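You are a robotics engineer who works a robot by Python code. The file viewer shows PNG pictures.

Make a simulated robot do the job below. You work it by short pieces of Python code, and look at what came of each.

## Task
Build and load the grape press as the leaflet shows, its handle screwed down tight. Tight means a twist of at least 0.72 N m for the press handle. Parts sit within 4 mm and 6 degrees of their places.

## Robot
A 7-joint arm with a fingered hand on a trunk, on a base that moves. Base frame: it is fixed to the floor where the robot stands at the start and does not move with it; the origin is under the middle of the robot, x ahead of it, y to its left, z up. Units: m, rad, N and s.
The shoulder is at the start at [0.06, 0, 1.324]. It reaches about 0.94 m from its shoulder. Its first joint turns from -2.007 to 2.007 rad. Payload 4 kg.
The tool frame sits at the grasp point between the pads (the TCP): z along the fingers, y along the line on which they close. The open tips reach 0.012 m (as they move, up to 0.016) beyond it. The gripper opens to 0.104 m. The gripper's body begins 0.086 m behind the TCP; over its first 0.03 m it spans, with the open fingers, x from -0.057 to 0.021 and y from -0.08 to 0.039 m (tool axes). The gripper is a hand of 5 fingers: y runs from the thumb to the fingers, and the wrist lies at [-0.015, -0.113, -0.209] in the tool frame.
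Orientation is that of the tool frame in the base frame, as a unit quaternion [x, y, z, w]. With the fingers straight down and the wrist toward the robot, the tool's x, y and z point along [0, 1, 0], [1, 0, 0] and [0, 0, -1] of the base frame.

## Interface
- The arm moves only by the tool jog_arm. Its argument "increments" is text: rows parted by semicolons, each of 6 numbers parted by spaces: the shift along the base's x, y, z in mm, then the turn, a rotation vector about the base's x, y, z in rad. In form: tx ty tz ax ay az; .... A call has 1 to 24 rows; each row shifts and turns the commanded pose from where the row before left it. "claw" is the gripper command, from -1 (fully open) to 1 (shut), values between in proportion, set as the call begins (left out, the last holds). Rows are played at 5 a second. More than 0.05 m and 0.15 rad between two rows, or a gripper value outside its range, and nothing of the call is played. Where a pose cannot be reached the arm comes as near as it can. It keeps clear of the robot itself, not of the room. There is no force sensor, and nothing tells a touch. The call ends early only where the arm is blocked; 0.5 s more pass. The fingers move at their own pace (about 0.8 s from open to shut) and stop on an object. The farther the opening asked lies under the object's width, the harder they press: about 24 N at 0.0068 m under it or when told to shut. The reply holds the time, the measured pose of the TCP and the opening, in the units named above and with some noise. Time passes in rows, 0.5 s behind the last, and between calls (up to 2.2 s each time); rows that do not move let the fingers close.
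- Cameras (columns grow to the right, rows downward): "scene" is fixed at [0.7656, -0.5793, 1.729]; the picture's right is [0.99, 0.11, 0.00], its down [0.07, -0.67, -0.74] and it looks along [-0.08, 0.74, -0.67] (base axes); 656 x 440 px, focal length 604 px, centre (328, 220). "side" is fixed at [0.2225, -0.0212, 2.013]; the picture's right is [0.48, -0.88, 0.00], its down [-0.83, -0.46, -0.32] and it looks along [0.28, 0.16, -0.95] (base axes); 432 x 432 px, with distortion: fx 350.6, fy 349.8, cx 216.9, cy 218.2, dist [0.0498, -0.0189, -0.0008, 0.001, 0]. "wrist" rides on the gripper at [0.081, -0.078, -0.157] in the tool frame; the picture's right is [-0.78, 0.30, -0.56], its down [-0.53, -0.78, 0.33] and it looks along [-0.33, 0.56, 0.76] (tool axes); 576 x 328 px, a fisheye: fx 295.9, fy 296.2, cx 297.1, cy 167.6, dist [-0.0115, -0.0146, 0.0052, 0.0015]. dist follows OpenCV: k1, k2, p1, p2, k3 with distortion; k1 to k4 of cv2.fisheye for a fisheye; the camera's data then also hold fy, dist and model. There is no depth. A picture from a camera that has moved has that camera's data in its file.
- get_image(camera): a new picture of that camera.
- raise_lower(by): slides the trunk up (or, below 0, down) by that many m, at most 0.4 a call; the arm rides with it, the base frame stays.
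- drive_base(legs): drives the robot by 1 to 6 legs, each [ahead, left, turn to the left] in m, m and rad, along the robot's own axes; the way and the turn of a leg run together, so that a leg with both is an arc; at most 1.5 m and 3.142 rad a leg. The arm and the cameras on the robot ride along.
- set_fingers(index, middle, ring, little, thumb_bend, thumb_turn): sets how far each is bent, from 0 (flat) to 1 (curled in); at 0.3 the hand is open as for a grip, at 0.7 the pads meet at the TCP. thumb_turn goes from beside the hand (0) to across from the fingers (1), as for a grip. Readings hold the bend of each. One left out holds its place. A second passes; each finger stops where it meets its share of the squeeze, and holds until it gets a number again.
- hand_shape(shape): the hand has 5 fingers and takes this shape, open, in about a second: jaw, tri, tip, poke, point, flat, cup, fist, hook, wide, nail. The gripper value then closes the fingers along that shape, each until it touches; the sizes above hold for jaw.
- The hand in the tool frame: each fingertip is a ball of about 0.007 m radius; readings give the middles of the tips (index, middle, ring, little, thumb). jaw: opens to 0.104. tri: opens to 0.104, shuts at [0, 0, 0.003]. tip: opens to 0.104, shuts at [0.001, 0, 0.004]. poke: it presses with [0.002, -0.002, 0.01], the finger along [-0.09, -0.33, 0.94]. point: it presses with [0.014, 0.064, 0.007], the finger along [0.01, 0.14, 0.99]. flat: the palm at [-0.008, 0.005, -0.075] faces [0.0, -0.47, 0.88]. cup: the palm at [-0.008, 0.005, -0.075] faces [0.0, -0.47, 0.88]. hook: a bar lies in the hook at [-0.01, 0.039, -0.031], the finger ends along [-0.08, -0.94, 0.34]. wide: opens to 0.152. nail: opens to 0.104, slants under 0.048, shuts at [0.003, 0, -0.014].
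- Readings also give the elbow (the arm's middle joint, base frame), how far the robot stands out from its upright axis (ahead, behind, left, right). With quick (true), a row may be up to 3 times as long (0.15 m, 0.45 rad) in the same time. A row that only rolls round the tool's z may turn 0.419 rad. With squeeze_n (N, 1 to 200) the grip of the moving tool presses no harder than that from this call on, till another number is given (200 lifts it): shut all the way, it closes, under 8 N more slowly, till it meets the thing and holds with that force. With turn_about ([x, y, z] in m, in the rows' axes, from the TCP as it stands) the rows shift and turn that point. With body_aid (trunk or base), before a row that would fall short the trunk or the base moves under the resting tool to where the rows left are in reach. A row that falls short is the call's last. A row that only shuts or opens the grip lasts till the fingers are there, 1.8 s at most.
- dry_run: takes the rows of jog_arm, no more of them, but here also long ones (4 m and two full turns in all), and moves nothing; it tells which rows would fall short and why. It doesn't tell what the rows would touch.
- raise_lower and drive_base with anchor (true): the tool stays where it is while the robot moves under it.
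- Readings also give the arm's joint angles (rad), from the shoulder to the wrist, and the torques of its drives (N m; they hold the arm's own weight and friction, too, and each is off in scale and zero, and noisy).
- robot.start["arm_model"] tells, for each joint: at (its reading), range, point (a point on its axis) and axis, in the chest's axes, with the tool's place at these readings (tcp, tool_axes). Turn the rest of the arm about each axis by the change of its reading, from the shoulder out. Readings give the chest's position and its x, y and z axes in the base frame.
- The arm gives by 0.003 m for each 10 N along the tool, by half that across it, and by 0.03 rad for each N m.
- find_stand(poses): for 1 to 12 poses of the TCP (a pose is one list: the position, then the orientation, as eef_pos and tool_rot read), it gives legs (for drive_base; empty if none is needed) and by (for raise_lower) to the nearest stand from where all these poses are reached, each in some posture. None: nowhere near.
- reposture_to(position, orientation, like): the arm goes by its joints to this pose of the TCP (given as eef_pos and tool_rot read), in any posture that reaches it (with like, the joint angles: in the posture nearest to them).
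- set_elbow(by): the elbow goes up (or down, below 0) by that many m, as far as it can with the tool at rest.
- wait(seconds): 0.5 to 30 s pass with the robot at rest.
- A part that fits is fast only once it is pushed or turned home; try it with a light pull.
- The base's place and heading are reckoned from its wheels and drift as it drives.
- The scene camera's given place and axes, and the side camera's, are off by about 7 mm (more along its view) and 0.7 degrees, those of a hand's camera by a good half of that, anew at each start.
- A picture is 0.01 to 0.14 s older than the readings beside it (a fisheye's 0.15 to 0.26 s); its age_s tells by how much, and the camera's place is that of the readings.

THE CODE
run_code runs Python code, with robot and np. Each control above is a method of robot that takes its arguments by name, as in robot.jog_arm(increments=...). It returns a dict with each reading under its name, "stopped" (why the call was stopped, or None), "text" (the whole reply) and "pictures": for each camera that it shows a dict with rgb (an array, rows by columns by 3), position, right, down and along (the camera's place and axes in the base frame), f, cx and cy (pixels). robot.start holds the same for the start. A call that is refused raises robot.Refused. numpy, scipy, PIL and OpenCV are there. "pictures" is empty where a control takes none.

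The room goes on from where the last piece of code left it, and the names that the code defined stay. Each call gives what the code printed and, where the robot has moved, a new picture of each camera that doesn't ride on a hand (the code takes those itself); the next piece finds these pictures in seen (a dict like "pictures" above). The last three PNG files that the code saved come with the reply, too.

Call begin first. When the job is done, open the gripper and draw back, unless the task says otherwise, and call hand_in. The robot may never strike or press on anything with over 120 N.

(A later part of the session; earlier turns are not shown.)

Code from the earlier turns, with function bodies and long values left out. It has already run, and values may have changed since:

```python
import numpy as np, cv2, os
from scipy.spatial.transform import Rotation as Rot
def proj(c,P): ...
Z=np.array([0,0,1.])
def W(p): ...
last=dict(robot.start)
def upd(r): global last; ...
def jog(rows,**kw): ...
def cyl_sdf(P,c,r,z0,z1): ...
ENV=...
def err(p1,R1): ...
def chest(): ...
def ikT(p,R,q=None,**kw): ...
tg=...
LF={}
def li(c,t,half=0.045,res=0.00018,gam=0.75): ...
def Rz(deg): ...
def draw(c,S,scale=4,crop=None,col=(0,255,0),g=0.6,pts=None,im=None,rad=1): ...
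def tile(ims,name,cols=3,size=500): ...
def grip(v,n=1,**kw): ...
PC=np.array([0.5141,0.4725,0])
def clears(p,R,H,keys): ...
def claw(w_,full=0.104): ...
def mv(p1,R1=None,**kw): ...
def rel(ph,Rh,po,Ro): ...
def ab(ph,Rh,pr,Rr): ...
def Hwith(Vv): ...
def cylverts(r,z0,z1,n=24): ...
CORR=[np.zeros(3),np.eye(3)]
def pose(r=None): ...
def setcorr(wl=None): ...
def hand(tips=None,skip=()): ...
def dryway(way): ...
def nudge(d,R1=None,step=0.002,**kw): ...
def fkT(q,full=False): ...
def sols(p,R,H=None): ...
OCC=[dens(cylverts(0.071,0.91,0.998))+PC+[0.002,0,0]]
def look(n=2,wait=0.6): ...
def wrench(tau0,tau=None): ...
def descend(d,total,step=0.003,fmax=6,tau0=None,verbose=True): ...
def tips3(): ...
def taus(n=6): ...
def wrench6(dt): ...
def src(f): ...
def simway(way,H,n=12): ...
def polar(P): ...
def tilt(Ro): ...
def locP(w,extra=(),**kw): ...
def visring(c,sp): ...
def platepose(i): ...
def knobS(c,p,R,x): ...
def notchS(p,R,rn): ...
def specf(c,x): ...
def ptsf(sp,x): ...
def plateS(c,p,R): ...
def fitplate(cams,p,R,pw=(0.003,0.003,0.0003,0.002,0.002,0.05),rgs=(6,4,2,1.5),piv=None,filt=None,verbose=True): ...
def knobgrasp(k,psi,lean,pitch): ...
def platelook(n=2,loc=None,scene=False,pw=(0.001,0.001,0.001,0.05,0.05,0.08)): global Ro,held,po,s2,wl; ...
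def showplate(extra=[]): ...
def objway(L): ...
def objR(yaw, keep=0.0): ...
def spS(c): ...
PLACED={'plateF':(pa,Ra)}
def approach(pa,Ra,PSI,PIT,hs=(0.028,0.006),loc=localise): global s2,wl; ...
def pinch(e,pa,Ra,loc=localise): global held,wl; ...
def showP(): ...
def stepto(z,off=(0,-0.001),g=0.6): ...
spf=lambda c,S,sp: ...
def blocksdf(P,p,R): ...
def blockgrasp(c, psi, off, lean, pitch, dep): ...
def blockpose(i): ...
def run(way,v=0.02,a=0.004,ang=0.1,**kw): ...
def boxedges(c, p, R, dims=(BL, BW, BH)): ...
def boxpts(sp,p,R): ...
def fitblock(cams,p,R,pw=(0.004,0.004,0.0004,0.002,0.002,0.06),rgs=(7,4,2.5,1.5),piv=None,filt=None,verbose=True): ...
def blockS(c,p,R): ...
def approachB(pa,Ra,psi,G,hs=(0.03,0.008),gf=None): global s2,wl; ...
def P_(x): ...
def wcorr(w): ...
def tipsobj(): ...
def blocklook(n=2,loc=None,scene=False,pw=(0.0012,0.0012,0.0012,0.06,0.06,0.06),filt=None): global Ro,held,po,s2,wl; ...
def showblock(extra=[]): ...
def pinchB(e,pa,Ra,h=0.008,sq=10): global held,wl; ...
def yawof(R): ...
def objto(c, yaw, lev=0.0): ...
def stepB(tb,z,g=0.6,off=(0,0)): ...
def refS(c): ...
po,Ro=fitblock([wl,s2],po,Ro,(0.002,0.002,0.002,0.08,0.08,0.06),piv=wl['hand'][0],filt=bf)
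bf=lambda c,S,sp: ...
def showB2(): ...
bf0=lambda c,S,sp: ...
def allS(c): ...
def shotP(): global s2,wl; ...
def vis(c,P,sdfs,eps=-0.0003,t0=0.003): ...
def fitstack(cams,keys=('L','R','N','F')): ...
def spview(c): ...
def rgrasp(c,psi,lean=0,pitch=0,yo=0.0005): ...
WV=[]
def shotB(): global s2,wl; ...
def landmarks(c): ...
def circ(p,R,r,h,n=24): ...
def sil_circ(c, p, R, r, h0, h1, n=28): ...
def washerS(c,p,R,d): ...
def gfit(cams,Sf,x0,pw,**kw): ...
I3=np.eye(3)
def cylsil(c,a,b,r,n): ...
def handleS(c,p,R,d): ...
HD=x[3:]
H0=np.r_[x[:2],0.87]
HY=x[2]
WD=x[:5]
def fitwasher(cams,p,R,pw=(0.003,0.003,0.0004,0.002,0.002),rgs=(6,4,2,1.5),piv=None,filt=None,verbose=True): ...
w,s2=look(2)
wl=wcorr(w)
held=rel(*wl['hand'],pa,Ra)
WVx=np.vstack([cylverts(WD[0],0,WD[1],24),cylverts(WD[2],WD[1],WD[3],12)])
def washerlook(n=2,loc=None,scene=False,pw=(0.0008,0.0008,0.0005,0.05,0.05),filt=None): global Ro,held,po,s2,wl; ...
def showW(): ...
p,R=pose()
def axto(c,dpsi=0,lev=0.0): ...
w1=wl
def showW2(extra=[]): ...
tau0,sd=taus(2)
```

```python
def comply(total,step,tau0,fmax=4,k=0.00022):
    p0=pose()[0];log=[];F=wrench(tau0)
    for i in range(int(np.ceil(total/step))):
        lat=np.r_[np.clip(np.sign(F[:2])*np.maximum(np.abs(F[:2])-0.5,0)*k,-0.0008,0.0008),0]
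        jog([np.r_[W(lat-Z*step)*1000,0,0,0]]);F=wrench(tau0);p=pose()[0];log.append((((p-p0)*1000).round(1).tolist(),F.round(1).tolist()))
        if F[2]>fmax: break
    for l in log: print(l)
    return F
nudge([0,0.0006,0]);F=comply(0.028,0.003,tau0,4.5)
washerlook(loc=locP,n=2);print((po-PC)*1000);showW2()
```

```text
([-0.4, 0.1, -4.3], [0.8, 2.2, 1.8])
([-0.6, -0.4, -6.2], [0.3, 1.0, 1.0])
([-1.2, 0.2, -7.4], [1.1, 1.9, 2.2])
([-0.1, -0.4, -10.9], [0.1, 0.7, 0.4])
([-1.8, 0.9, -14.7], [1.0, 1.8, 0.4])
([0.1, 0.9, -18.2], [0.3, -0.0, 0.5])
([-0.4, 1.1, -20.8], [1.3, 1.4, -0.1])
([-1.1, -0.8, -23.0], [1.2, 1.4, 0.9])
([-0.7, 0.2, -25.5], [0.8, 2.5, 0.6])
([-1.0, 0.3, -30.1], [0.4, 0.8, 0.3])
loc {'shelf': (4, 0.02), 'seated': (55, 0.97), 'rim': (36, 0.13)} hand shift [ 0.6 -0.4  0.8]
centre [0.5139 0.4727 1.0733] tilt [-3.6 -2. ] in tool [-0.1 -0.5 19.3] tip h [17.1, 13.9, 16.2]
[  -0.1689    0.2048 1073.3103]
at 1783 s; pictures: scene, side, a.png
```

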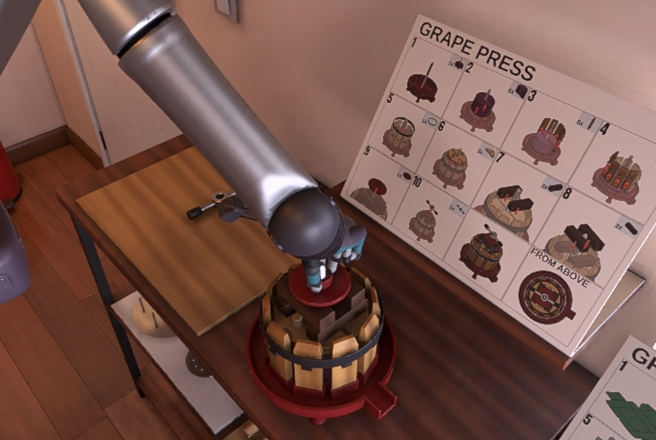

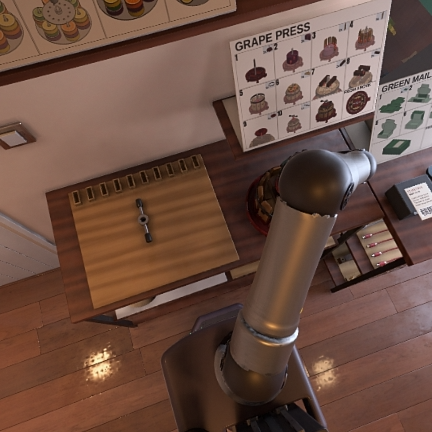

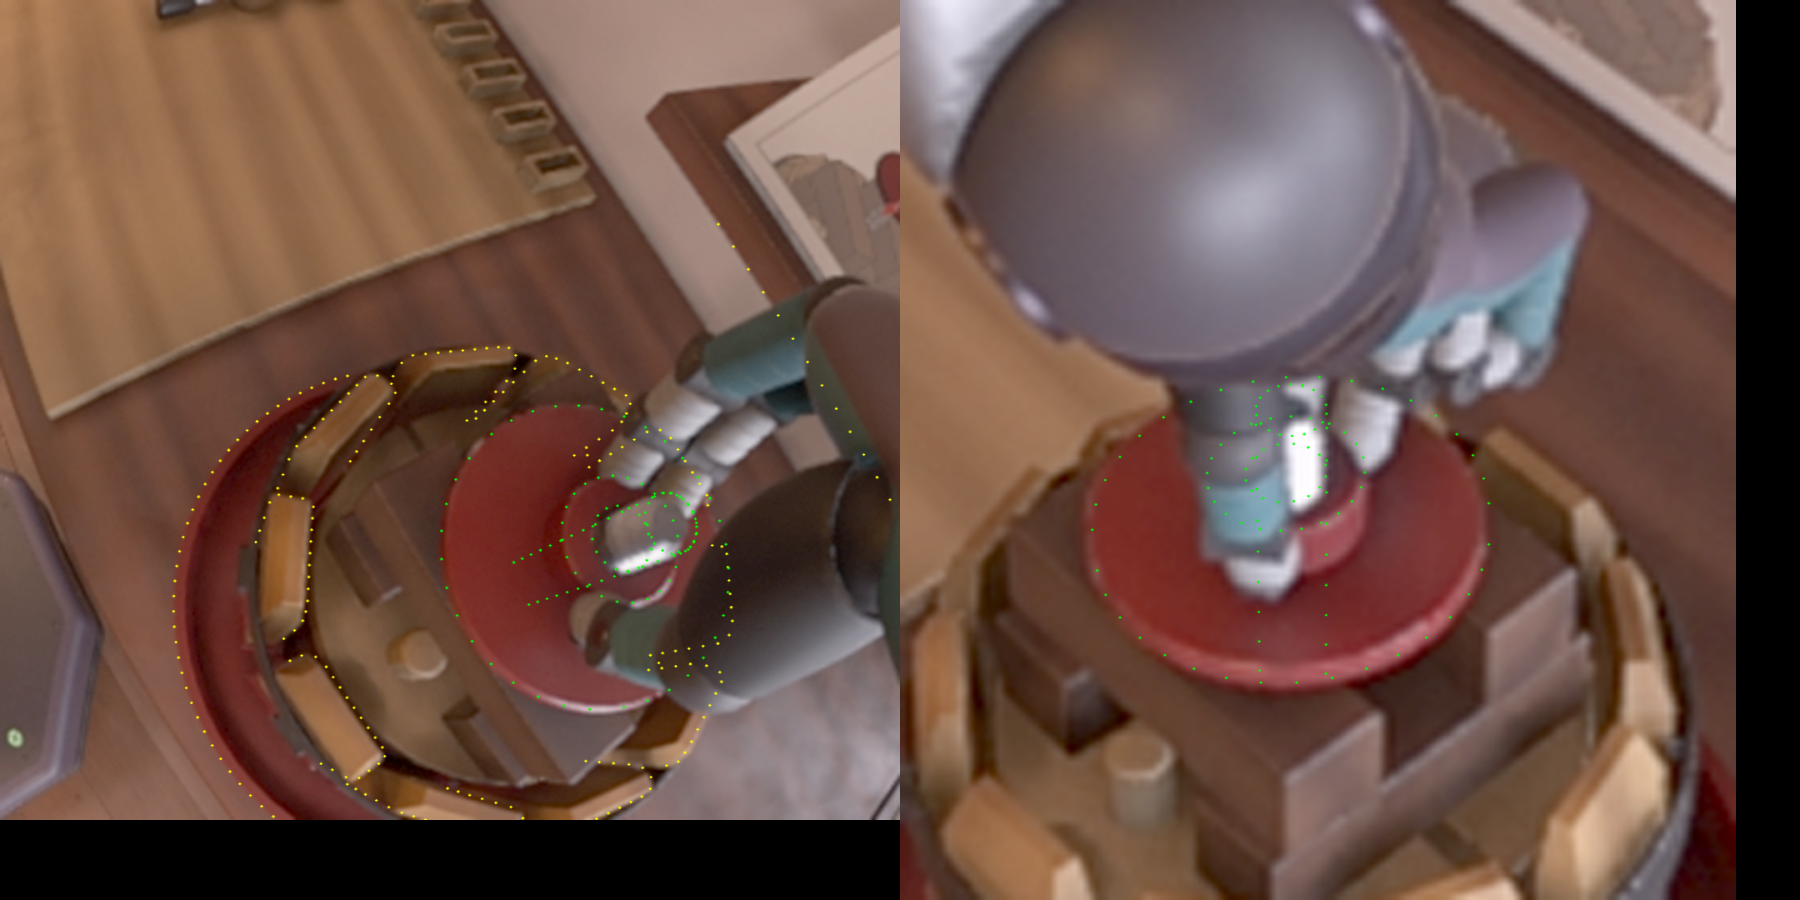

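```python
F=comply(0.008,0.0012,tau0,3.5)
washerlook(loc=locP,n=2);print((po-PC)*1000)
if F[2]>3:
    nudge([0,0,0.0007]);grip(1,2,squeeze_n=4);grip(claw(0.044),3,squeeze_n=8);print(tips3())
    p,R=pose();run([(p+Z*0.055,R)],0.006,0.0015)
    w,s2=look(3);wl=locP(w,[WVx+np.r_[PC[:2],1.068]]);setcorr(wl)
    spf=lambda c,S,sp:vis(c,S[:,:3],[ENV['spindle']],0.001)
    po,Ro=fitwasher([wl,s2],np.r_[PC[:2],1.068],I3,pw=(0.002,0.002,0.003,0.03,0.03),filt=spf);print((po-PC)*1000,tilt(Ro))
showW2()
```

```text
([0.7, 0.9, -0.3], [0.3, -0.2, 0.4])
([0.3, 0.9, -2.2], [0.5, 0.2, -0.1])
([-0.4, 1.9, -3.1], [0.3, -0.1, 0.3])
([-1.1, 1.8, -5.3], [0.8, 0.8, -0.3])
([0.5, 0.0, -4.7], [-1.0, 1.0, 4.5])
loc {'shelf': (4, 0.04), 'seated': (47, 0.8), 'rim': (36, 0.14)} hand shift [0.7 0.1 0.2]
centre [0.5138 0.4738 1.0677] tilt [-2.  -3.2] in tool [ 0.2  0.3 19.6] tip h [16.7, 14.3, 17.3]
[  -0.3039    1.2884 1067.6878]
(0.0438, [[9.1, 29.5, 3.7], [-9.1, 30.3, 3.3], [0.2, -29.7, 2.6]])
q [ 0.58  0.74 -0.41  1.62 -2.02 -1.08  1.04]
loc {'shelf': (5, 0.07), 'seated': (48, 0.73), 'rim': (39, 0.14)} hand shift [-0.  -0.9  0.9]
fit [(53, 0.35), (55, 0.44)]
[   0.5443   -1.4153 1069.3231] [-2.   0.2]
at 1795 s; pictures: scene, side, a.png
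```

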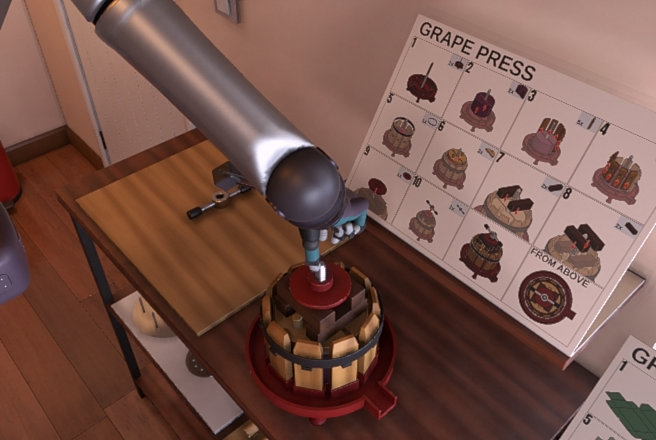

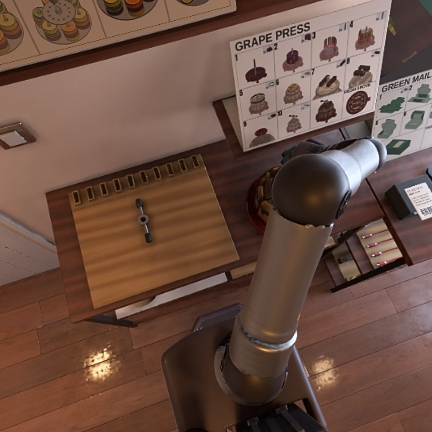

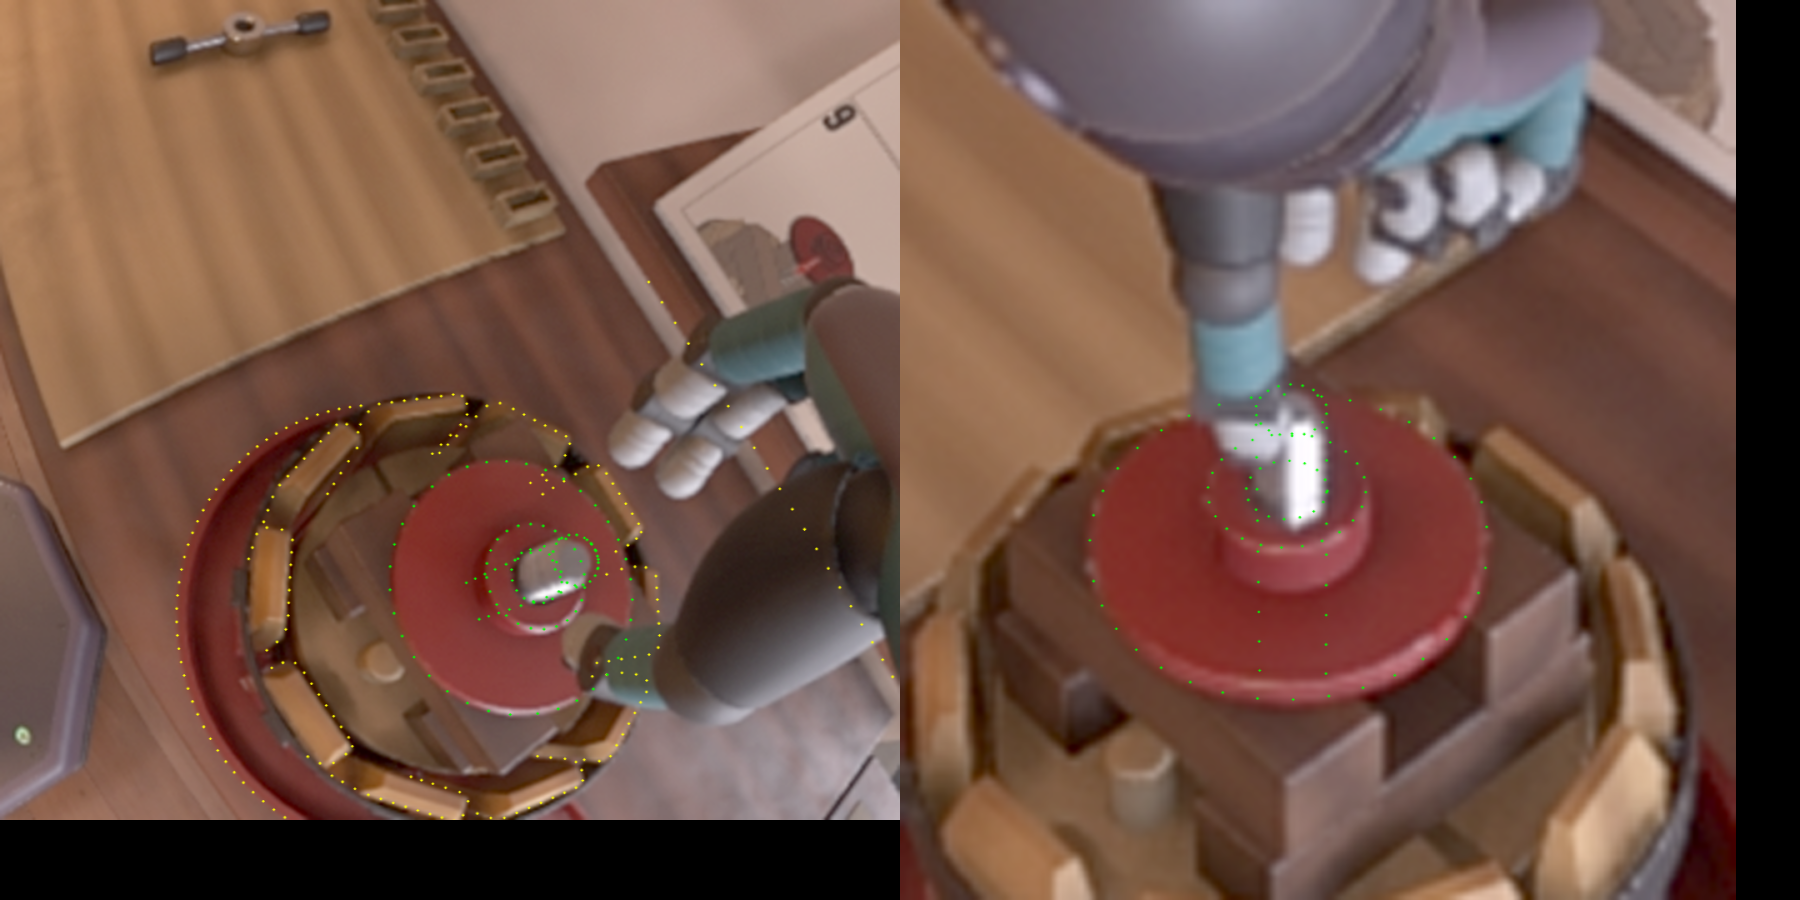

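```python
PLACED['washer']=(np.r_[PC[:2],1.0685],I3);OCC.append(WVx+PLACED['washer'][0])
ENV['washer']=lambda P:np.minimum(cyl_sdf(P,PC,0.046,1.068,1.0745),cyl_sdf(P,PC,0.0185,1.068,1.089))
tile([li(LF['5'],tg['10'],0.04,0.0001),li(LF['5'],tg['10']+[0.03,0.015,0.028],0.025,0.0001)],'b.png',2,790)
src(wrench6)
for psi in (179,200,160,120,90,60,30,0,-20):
    ph,Rh=rgrasp(np.r_[PC[:2],1.118],psi,0,0);print(psi,[(round(float(c),2),q.round(1).tolist()) for c,q in sols(ph,Rh) if q[5]<0][:2],clears(ph,Rh,hand(),['leaflet','shelf','upshelf']))
print([(round(float(c),2),q.round(1).tolist()) for c,q in sols(*rgrasp(H0+Z*0.011,179))][:3])
```

```text
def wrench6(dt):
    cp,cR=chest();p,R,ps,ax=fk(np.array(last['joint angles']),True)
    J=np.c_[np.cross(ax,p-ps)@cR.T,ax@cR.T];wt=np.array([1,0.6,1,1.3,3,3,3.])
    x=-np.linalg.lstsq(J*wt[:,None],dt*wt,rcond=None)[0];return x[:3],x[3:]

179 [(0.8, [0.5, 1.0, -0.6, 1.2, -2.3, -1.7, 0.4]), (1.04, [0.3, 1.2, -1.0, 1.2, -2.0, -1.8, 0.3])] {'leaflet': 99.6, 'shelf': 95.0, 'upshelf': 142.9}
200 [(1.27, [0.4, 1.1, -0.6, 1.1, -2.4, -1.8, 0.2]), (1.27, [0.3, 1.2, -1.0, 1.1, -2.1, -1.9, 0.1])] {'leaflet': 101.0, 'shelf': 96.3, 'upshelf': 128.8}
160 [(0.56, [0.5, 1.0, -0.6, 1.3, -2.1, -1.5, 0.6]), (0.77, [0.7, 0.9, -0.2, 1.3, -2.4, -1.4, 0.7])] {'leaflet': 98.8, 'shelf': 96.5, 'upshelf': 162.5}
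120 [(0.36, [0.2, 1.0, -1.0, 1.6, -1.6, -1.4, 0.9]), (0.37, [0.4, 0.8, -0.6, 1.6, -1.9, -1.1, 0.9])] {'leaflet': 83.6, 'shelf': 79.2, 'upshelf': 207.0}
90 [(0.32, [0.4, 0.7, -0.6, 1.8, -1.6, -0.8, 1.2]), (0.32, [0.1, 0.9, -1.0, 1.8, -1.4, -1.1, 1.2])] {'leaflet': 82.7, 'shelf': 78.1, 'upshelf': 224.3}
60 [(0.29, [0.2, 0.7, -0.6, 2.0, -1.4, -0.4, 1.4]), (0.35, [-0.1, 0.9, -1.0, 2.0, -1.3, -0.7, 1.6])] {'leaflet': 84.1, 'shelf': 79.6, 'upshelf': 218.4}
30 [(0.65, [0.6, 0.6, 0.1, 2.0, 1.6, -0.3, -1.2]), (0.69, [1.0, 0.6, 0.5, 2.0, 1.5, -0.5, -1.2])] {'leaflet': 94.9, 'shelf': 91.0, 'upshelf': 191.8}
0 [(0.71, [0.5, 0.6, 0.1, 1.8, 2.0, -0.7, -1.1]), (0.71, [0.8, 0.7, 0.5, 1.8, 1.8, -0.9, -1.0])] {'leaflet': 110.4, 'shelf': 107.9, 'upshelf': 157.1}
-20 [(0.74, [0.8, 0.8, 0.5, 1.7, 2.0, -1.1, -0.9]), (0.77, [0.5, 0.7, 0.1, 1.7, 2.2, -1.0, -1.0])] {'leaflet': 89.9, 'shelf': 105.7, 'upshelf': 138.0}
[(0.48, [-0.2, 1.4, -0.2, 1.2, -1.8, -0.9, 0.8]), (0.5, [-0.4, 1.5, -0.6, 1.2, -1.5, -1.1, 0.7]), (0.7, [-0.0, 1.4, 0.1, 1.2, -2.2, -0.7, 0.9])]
at 1795 s; pictures: b.png
```

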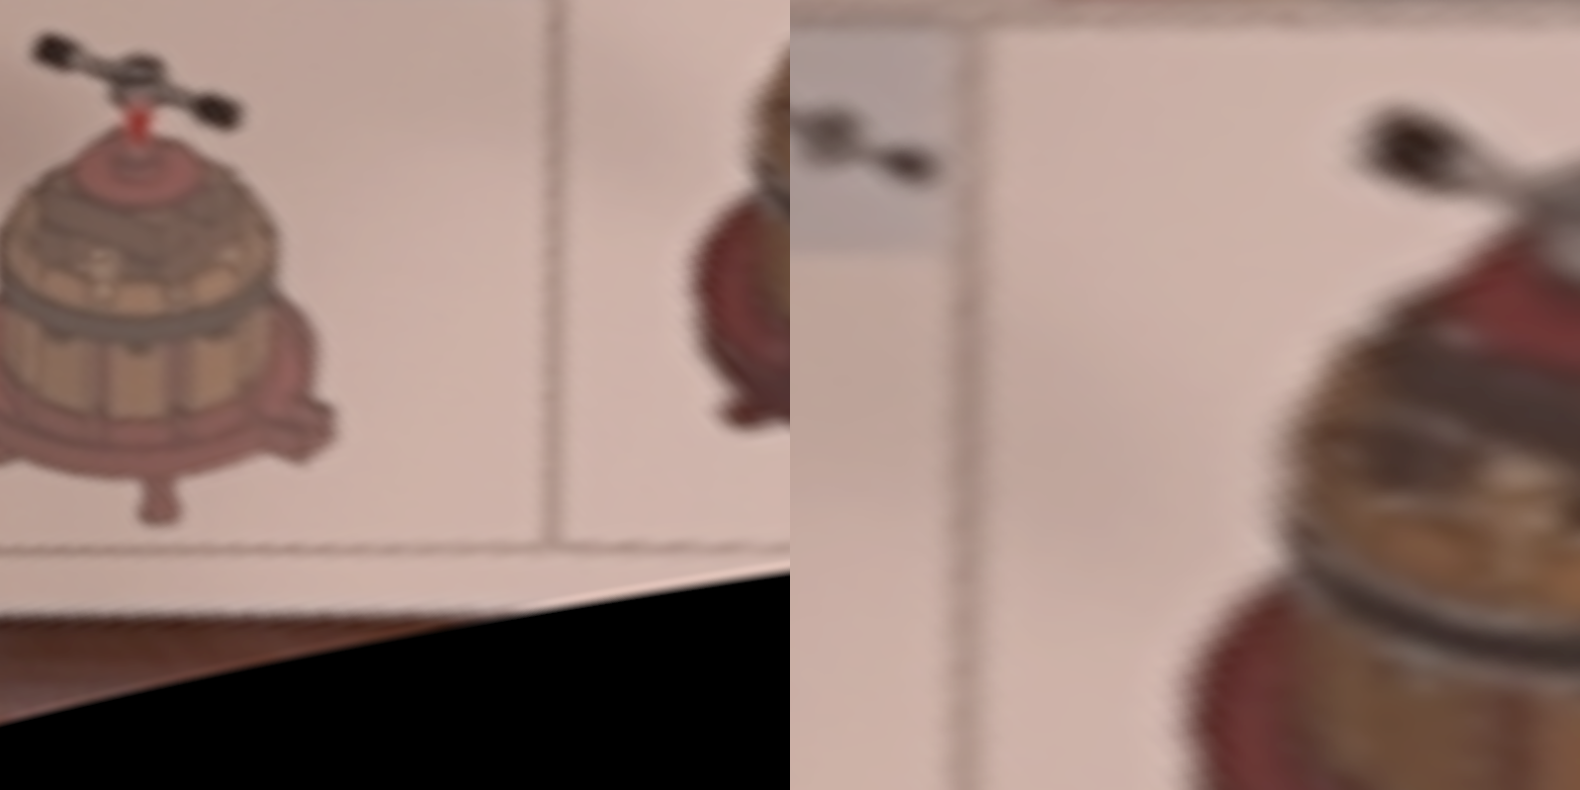

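```python
p,R=pose();PSI=179
out=[(p+[-0.03,0,0.02],R),rgrasp([0.33,0.48,1.14],140),rgrasp([0.16,0.54,1.02],170),rgrasp(H0+Z*0.075,PSI)]
print(dryway(out));simway(out,hand());run(out);setcorr()
grip(claw(0.049),2,squeeze_n=8)
def fithandle(cams,p,R,pw=(0.003,0.003,0.0015,0.002,0.002,0.06),rgs=(6,4,2,1.5),piv=None,filt=None,verbose=True):
    g=p+R@[0,0,0.010] if piv is None else piv
    def P_(x): dR=Rot.from_rotvec(x[3:]).as_matrix();return g+x[:3]+dR@(p-g),dR@R
    return P_(gfit(cams,lambda c,x:handleS(c,*P_(x),HD),np.zeros(6),pw,rgs=rgs,minstr=0.02,filt=filt,verbose=verbose))
w,s2=look(3);wl=wcorr(w);WV.append(wl)
# refine the shape with a free shift for each view
cams=[WV[0],WV[1],wl,s2];idx={id(c):i for i,c in enumerate(cams)}
x=gfit(cams,lambda c,x:handleS(c,H0+x[9+3*idx[id(c)]:12+3*idx[id(c)]],Rz(x[0]),x[1:9]),np.r_[HY,HD,np.zeros(12)],[3,0.002,0.003,0.002,0.001,0.002,0.002,0.004,0.002]+[0.0012]*12,rgs=(5,3,2,1.5),minstr=0.02);print(x[:9].round(4),(x[9:].reshape(-1,3)*1000).round(1))
HY=x[0];HD=x[1:9]
pa,Ra=fithandle([wl],H0,Rz(HY));print(pa,yawof(Ra));im0=draw(wl,handleS(wl,pa,Ra,HD),6);ZG=0.0112
for h in (0.028,0.008):
    mv(*rgrasp(pa+Z*(ZG+h),yawof(Ra)+90),skip=('low',),step=0.008)
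    w,s2=look(2);wl=wcorr(w);pa,Ra=fithandle([wl],pa,Ra);e,a=err(*rgrasp(pa+Z*(ZG+h),yawof(Ra)+90));print(pa.round(4),yawof(Ra).round(1),e.round(1),np.round(last['joint angles'],2))
tile([im0,draw(wl,handleS(wl,pa,Ra,HD),6)],'a.png',2,900)
```

```text
(True, 'every row is in reach\n')
[ 0.25  0.78 -0.81  1.7  -1.81 -1.25  1.  ] 0.024 spindle
[-0.1   0.71 -0.82  1.91 -1.8  -1.19  0.83] 0.043 spindle
[-0.32  1.05 -0.61  1.65 -1.7  -1.16  0.67] 0.095 leaflet
[-0.46  1.32 -0.6   1.33 -1.6  -1.15  0.77] 0.028 low
q [-0.11  1.2  -0.04  1.34 -2.12 -0.82  0.88]
fit [(85, 0.17), (76, 0.25), (68, 0.3), (88, 0.24)]
[89.1105  0.018   0.0194  0.009   0.0098  0.004   0.052   0.0797  0.0103] [[ 0.1  0.  -0.8]
 [-0.2  0.4 -0.8]
 [-1.3 -1.7  2.8]
 [-0.1 -0.1 -0.2]]
fit [(68, 0.26)]
[0.0554 0.5801 0.8732] 89.20245518635187
fit [(64, 0.31)]
[0.059  0.5808 0.8727] 89.1 [-0.3  0.5  0.8] [-0.09  1.28 -0.01  1.29 -2.12 -0.79  0.85]
fit [(62, 0.33)]
[0.0566 0.5803 0.873 ] 89.0 [ 0.3 -0.4  1.1] [-0.09  1.34 -0.    1.26 -2.1  -0.77  0.82]
at 1807 s; pictures: scene, side, a.png
```

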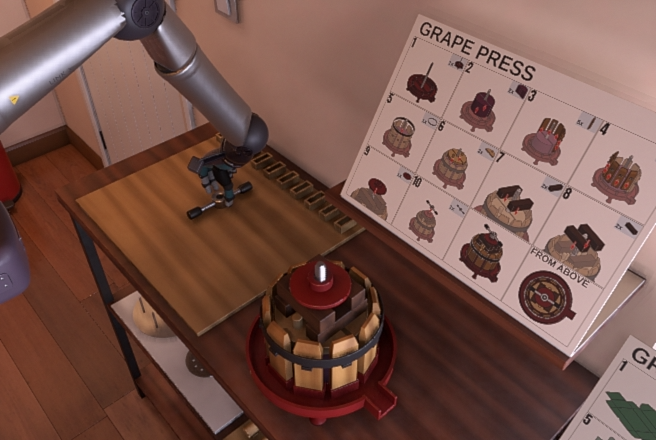

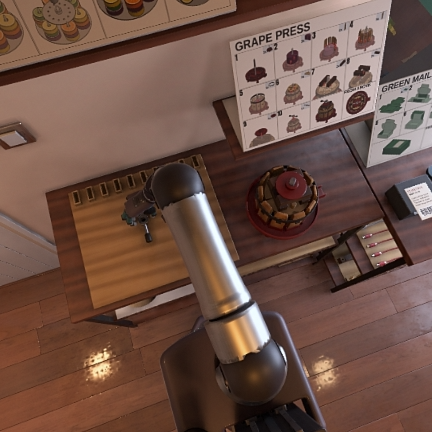

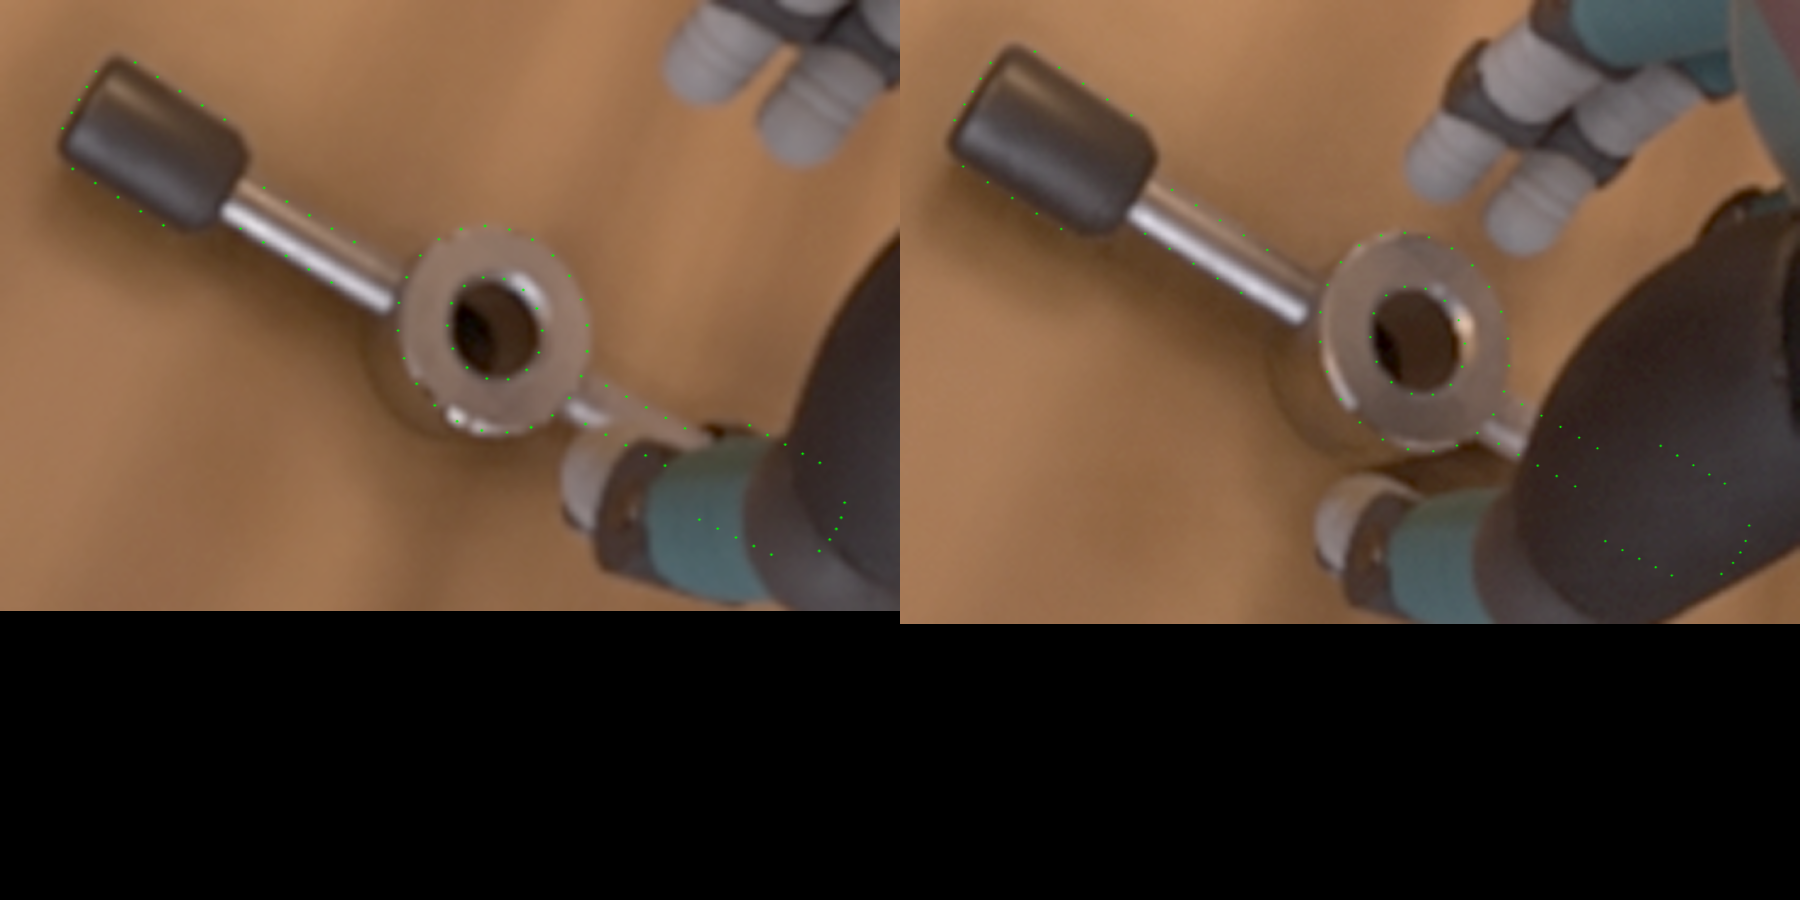

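```python
nudge(np.r_[e[:2]*0.0007,-0.009+e[2]*0.0005],step=0.003)
tauE,sd=taus(3)
grip(1,6,squeeze_n=6);grip(1,3,squeeze_n=14);print(tips3())
w,s2=look(2);wl=wcorr(w);pa,Ra=fithandle([wl],pa,Ra,pw=(0.003,0.003,0.0006,0.002,0.002,0.06));held=rel(*wl['hand'],pa,Ra);held0=held;print(pa.round(4),tipsobj())
HVx=np.vstack([cylverts(0.0185,-0.003,0.020,16)]+[[(x,0.0105*np.cos(a),0.0098+0.0105*np.sin(a)) for x in (-0.08,-0.052,0.052,0.08) for a in np.linspace(0,6.28,8)]])
def handlelook(n=2,loc=None,scene=False,pw=(0.0008,0.0008,0.0005,0.05,0.05,0.06),filt=None):
    global held,wl,s2,po,Ro
    w,s2=look(n)
    if loc is None: wl=wcorr(w)
    else:
        p_,R_=ab(w['hand'][0]+CORR[0],w['hand'][1],*held);wl=loc(w,[HVx@R_.T+p_]);setcorr(wl)
    po,Ro=ab(*wl['hand'],*held);po,Ro=fithandle([wl,s2] if scene else [wl],po,Ro,pw,filt=filt,verbose=False);held=rel(*wl['hand'],po,Ro)
    print('centre',po.round(4),'tilt',tilt(Ro),'yaw',yawof(Ro).round(1),'in tool',(held[0]*1000).round(1),'tip h',[t[2] for t in tipsobj()])
def showH(extra=[]):
    c=proj(s2,po[None]+Z*0.01)[0].astype(int);tile(extra+[draw(wl,handleS(wl,po,Ro,HD),4,(130,70,380,310)),draw(s2,handleS(s2,po,Ro,HD),6,(max(0,c[0]-75),max(0,c[1]-75),c[0]+75,min(440,c[1]+75)))],'a.png',2+len(extra),640 if extra else 850)
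nudge([0,0,0.008],step=0.002);handlelook();t1,sd=taus(3);print('load',wrench(tauE,t1).round(1))
p,R=pose();run([(p+Z*0.025,R)],0.006,0.0015);handlelook(scene=True);showH();print(tips3())
```

```text
(0.0253, [[8.8, 19.9, 4.1], [-9.4, 20.4, 3.9], [-0.1, -23.9, 3.0]])
fit [(50, 0.31)]
[0.0579 0.58   0.8721] [[-8.3, 20.9, 9.7], [9.9, 21.5, 10.0], [1.7, -22.8, 10.3]]
centre [0.0594 0.58   0.881 ] tilt [-0.5 -0.7] yaw 86.3 in tool [ 0.9 -1.1 14.1] tip h [10.9, 9.9, 11.5]
load [-0.  -0.  -1.9]
q [-0.1   1.27 -0.02  1.31 -2.1  -0.79  0.84]
centre [0.0584 0.5816 0.9047] tilt [-1.6 -0.1] yaw 88.8 in tool [ 0.3 -1.3 14.9] tip h [12.0, 11.2, 11.8]
(0.0263, [[8.7, 19.3, 3.5], [-8.7, 18.4, 4.3], [-1.5, -23.2, 2.4]])
at 1820 s; pictures: scene, side, a.png
```

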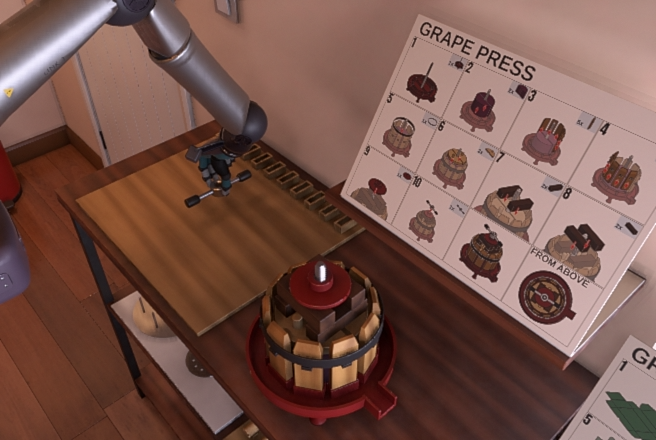

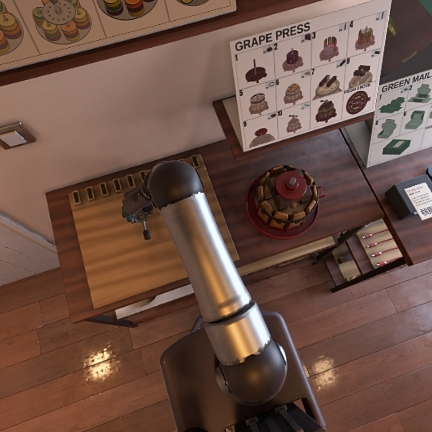

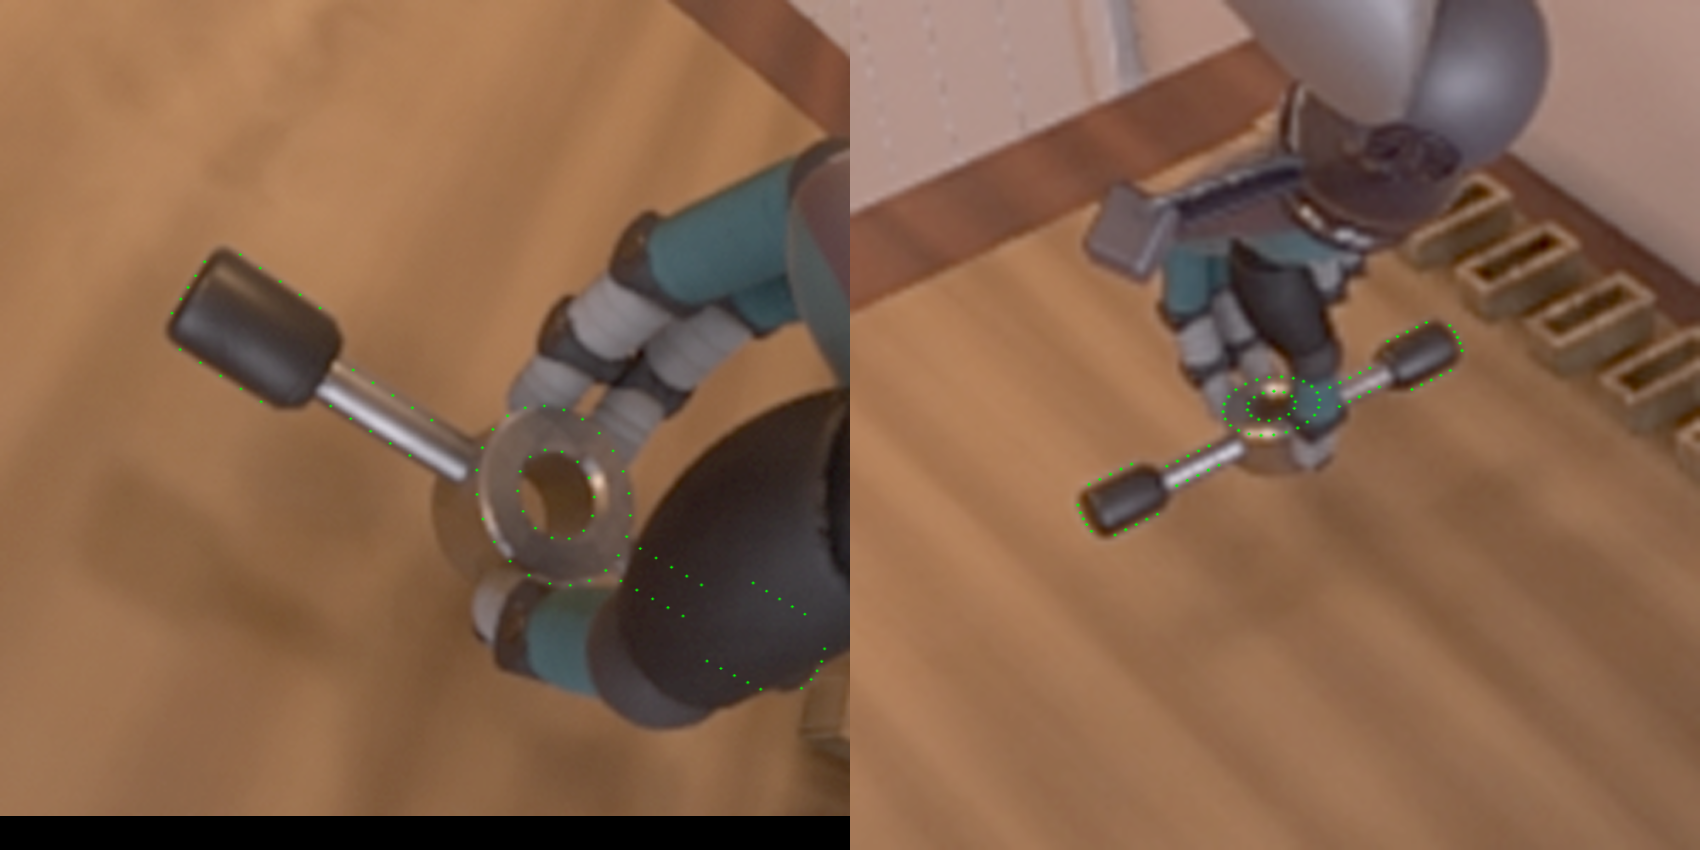

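```python
print(last['trunk travel left (down, up)']);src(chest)
def strokesim(dz,psis,zc=1.118,q0=(0.5,1.0,-0.6,1.2,-2.3,-1.7,0.4)):
    q=np.array(q0,float)
    for psi in psis:
        ph,Rh=rgrasp(np.r_[PC[:2],zc-dz],psi)
        for it in range(2): q,*rest=ikT(ph,Rh,q)
        if psi%30==0: print(' ',psi,q.round(2),np.round(np.linalg.norm(fkT(q)[0]-ph)*1000,1))
for dz in (0,0.12,0.22):
    print(dz);strokesim(dz,range(210,-61,-10))
```

```text
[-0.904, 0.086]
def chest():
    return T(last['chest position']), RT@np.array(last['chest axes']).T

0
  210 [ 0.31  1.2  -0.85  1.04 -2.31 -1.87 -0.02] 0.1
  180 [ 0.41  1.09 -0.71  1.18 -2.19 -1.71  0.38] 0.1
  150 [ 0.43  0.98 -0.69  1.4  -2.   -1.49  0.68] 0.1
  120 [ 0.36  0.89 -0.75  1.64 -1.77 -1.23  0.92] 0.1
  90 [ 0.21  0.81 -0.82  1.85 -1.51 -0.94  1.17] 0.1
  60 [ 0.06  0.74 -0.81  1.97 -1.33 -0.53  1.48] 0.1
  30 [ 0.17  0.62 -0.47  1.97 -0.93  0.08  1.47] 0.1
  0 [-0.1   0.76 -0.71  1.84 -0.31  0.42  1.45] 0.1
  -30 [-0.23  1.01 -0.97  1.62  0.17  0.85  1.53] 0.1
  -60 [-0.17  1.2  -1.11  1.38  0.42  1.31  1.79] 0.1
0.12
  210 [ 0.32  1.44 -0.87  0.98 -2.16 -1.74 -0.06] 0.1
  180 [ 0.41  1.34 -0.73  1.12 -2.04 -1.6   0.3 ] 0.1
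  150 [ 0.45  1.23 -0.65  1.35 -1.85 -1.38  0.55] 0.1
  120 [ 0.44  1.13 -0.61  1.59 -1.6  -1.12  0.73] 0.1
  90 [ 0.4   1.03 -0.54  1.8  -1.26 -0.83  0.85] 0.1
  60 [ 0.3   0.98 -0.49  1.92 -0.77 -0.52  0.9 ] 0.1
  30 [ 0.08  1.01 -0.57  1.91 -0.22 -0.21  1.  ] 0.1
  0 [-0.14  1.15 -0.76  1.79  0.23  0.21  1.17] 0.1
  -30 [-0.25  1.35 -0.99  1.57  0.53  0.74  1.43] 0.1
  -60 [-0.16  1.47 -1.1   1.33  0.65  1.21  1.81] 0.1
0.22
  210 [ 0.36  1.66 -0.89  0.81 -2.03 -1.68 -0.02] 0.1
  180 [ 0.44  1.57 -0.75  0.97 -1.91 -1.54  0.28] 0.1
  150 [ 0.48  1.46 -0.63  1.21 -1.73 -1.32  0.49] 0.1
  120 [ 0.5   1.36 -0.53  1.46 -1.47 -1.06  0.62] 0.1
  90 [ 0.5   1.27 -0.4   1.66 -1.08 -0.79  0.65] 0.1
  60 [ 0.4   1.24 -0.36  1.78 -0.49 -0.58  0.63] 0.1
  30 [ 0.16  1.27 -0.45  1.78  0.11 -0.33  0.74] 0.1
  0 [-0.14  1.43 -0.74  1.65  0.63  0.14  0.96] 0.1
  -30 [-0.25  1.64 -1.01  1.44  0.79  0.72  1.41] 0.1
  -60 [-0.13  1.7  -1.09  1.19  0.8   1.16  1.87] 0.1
at 1820 s; pictures: none, as the robot has not moved
```

```python
way=[rgrasp([0.08,0.56,0.96],179),rgrasp([0.22,0.50,1.04],179),rgrasp([0.36,0.465,1.15],180),rgrasp([0.46,0.465,1.15],182)]
Hh=Hwith(HVx);print(dryway(way+[rgrasp(np.r_[PC[:2],1.14],182),rgrasp(np.r_[PC[:2],1.118],182)]+[rgrasp(np.r_[PC[:2],1.118],a) for a in range(170,-1,-15)]));simway(way,Hh)
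run(way,0.014,0.002)
hf=lambda c,S,sp:vis(c,S[:,:3],[ENV['spindle']],0.0)
handlelook(loc=locP,scene=True,n=3);w1=wl
run([axto(np.r_[PC[:2],1.128],0,0.6)],0.006,0.0015)
handlelook(loc=locP,scene=True,n=3);print((po-PC)*1000)
def showH2(extra=[]):
    S=np.vstack([handleS(wl,po,Ro,HD),spS(wl),washerS(wl,*PLACED['washer'],WD)[:36]])
    tile(extra+[draw(wl,S,4,(120,90,380,328)),draw(s2,np.vstack([handleS(s2,po,Ro,HD),spS(s2)]),8,(250,200,395,340))],'a.png',2+len(extra),640 if extra else 900)
showH2([draw(w1,np.vstack([spS(w1),washerS(w1,*PLACED['washer'],WD)]),4,(120,100,380,328))])
```

```text
(True, 'every row is in reach\n')
[-0.44  1.25 -0.59  1.46 -1.62 -1.16  0.68] -0.005 low
[-0.23  1.01 -0.67  1.71 -1.85 -1.29  0.48] 0.042 low
[ 0.03  0.83 -0.78  1.62 -2.15 -1.55  0.44] 0.064 shelf
[ 0.28  0.95 -0.74  1.36 -2.22 -1.68  0.37] 0.034 spindle
q [ 0.52  0.84 -0.32  1.37 -2.49 -1.53  0.53]
loc {'shelf': (5, 0.13), 'seated': (34, 0.38), 'rim': (41, 0.15)} hand shift [1.4 0.3 0.8]
centre [0.4618 0.4617 1.1407] tilt [0.8 0.5] yaw 91.8 in tool [ 1.1  0.2 14.7] tip h [9.6, 10.2, 12.0]
q [ 0.59  0.96 -0.33  1.18 -2.48 -1.6   0.51]
loc {'shelf': (4, 0.09), 'seated': (49, 0.57), 'rim': (38, 0.17)} hand shift [ 1.3 -0.9  0.8]
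centre [0.5131 0.4729 1.128 ] tilt [ 2.5 -0.9] yaw 92.2 in tool [ 1.1  1.2 14.2] tip h [8.5, 8.9, 12.4]
[  -1.0239    0.4452 1128.0088]
at 1834 s; pictures: scene, side, a.png
```

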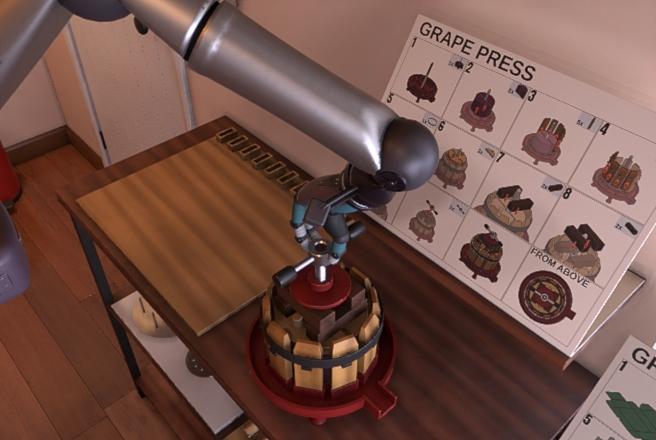

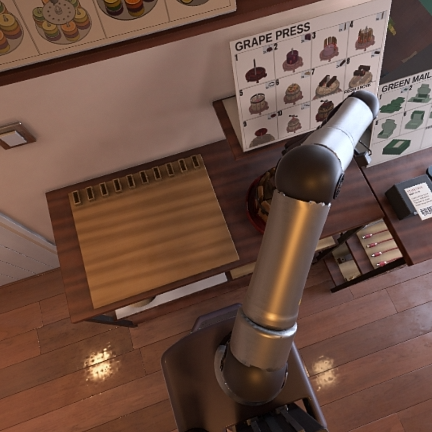

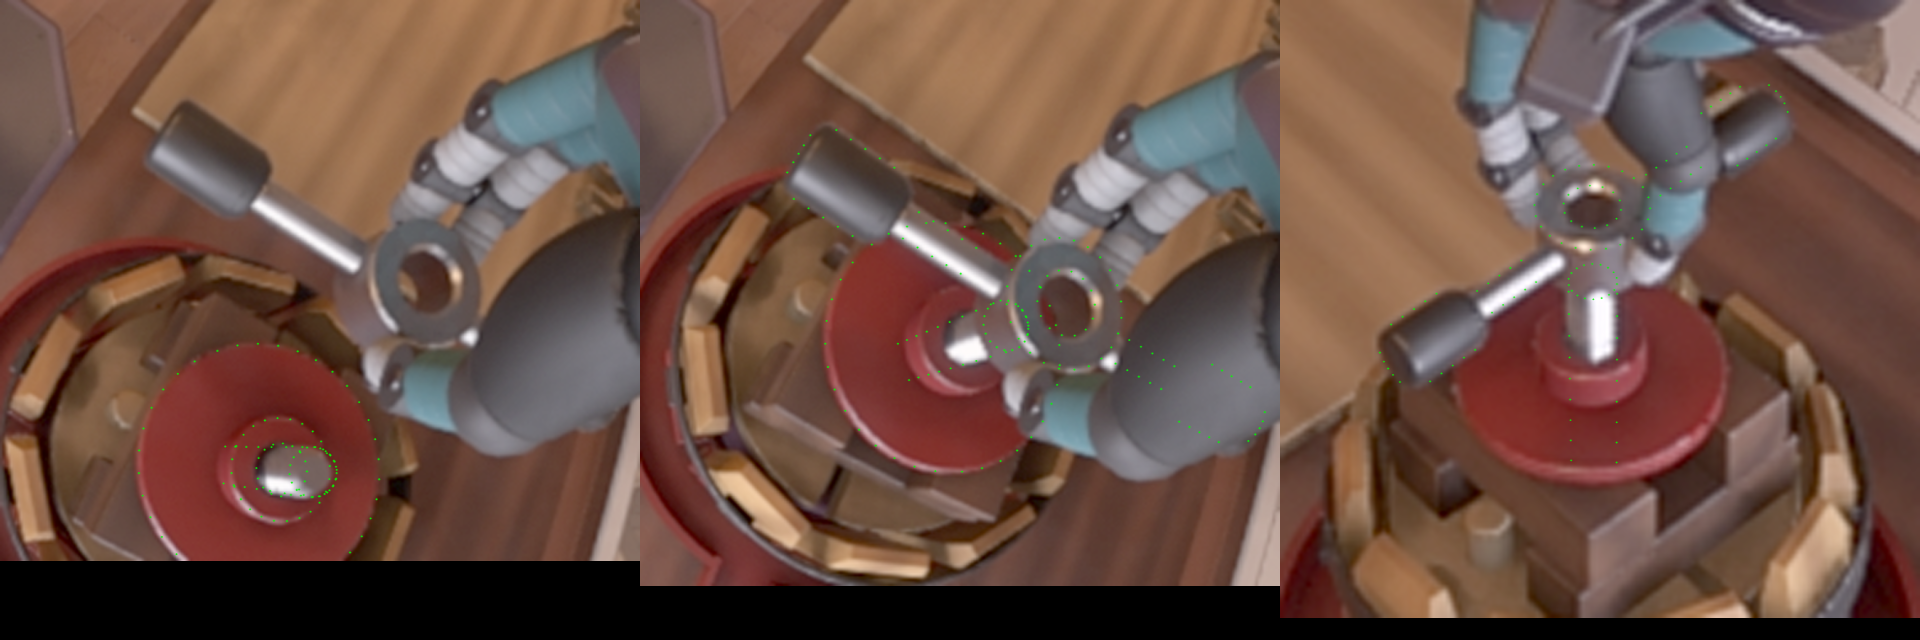

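```python
pA,RA=ab(*pose(),*held0);print((pA-PC)*1000,tilt(RA));p,R=pose();print('hand tilt',np.degrees(R[:2,2]).round(1))
e=np.r_[PC[:2]-0.5*(po+pA)[:2],0]*0.6
nudge(e+[0,0,-0.007],step=0.002);tau0,sd=taus(3);print(sd.round(2))
F=comply(0.020,0.0015,tau0,4.0)
handlelook(loc=locP,scene=True,n=2,pw=(0.0005,0.0005,0.0005,0.02,0.02,0.06));print((po-PC)*1000,(ab(*pose(),*held0)[0]-PC)*1000);showH2()
```

```text
[   1.2       1.0315 1128.4367] [-0.6 -0. ]
hand tilt [0.5 0.2]
[0.   0.14 0.03 0.   0.   0.   0.01]
([1.6, -0.1, -2.1], [-0.2, -0.4, 0.3])
([1.1, -0.5, -2.7], [0.3, -0.2, 1.2])
([1.0, -0.4, -5.4], [0.1, -0.2, 0.4])
([0.4, -0.4, -5.7], [-0.3, -0.4, 0.2])
([0.3, -0.1, -8.7], [0.1, -0.0, -0.3])
([1.5, 0.4, -8.8], [0.4, -0.2, 1.1])
([1.1, -0.2, -9.8], [-0.3, -0.4, 0.8])
([2.0, -0.0, -11.3], [-0.2, -0.1, -0.1])
([0.3, -1.1, -15.6], [-2.0, 0.9, 0.2])
([0.2, -1.3, -15.6], [-1.2, 1.9, 1.3])
([-0.1, 1.7, -14.1], [0.2, 1.5, 4.5])
loc {'shelf': (5, 0.14), 'seated': (54, 0.74), 'rim': (37, 0.19)} hand shift [ 1.1 -1.9 -0.3]
centre [0.512  0.4723 1.1059] tilt [ 2.7 -0.2] yaw 90.5 in tool [ 1.5  1.1 14. ] tip h [9.5, 8.7, 11.8]
[  -2.1352   -0.2355 1105.8716] [   0.0163    0.7442 1106.0985]
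at 1844 s; pictures: scene, side, a.png
```

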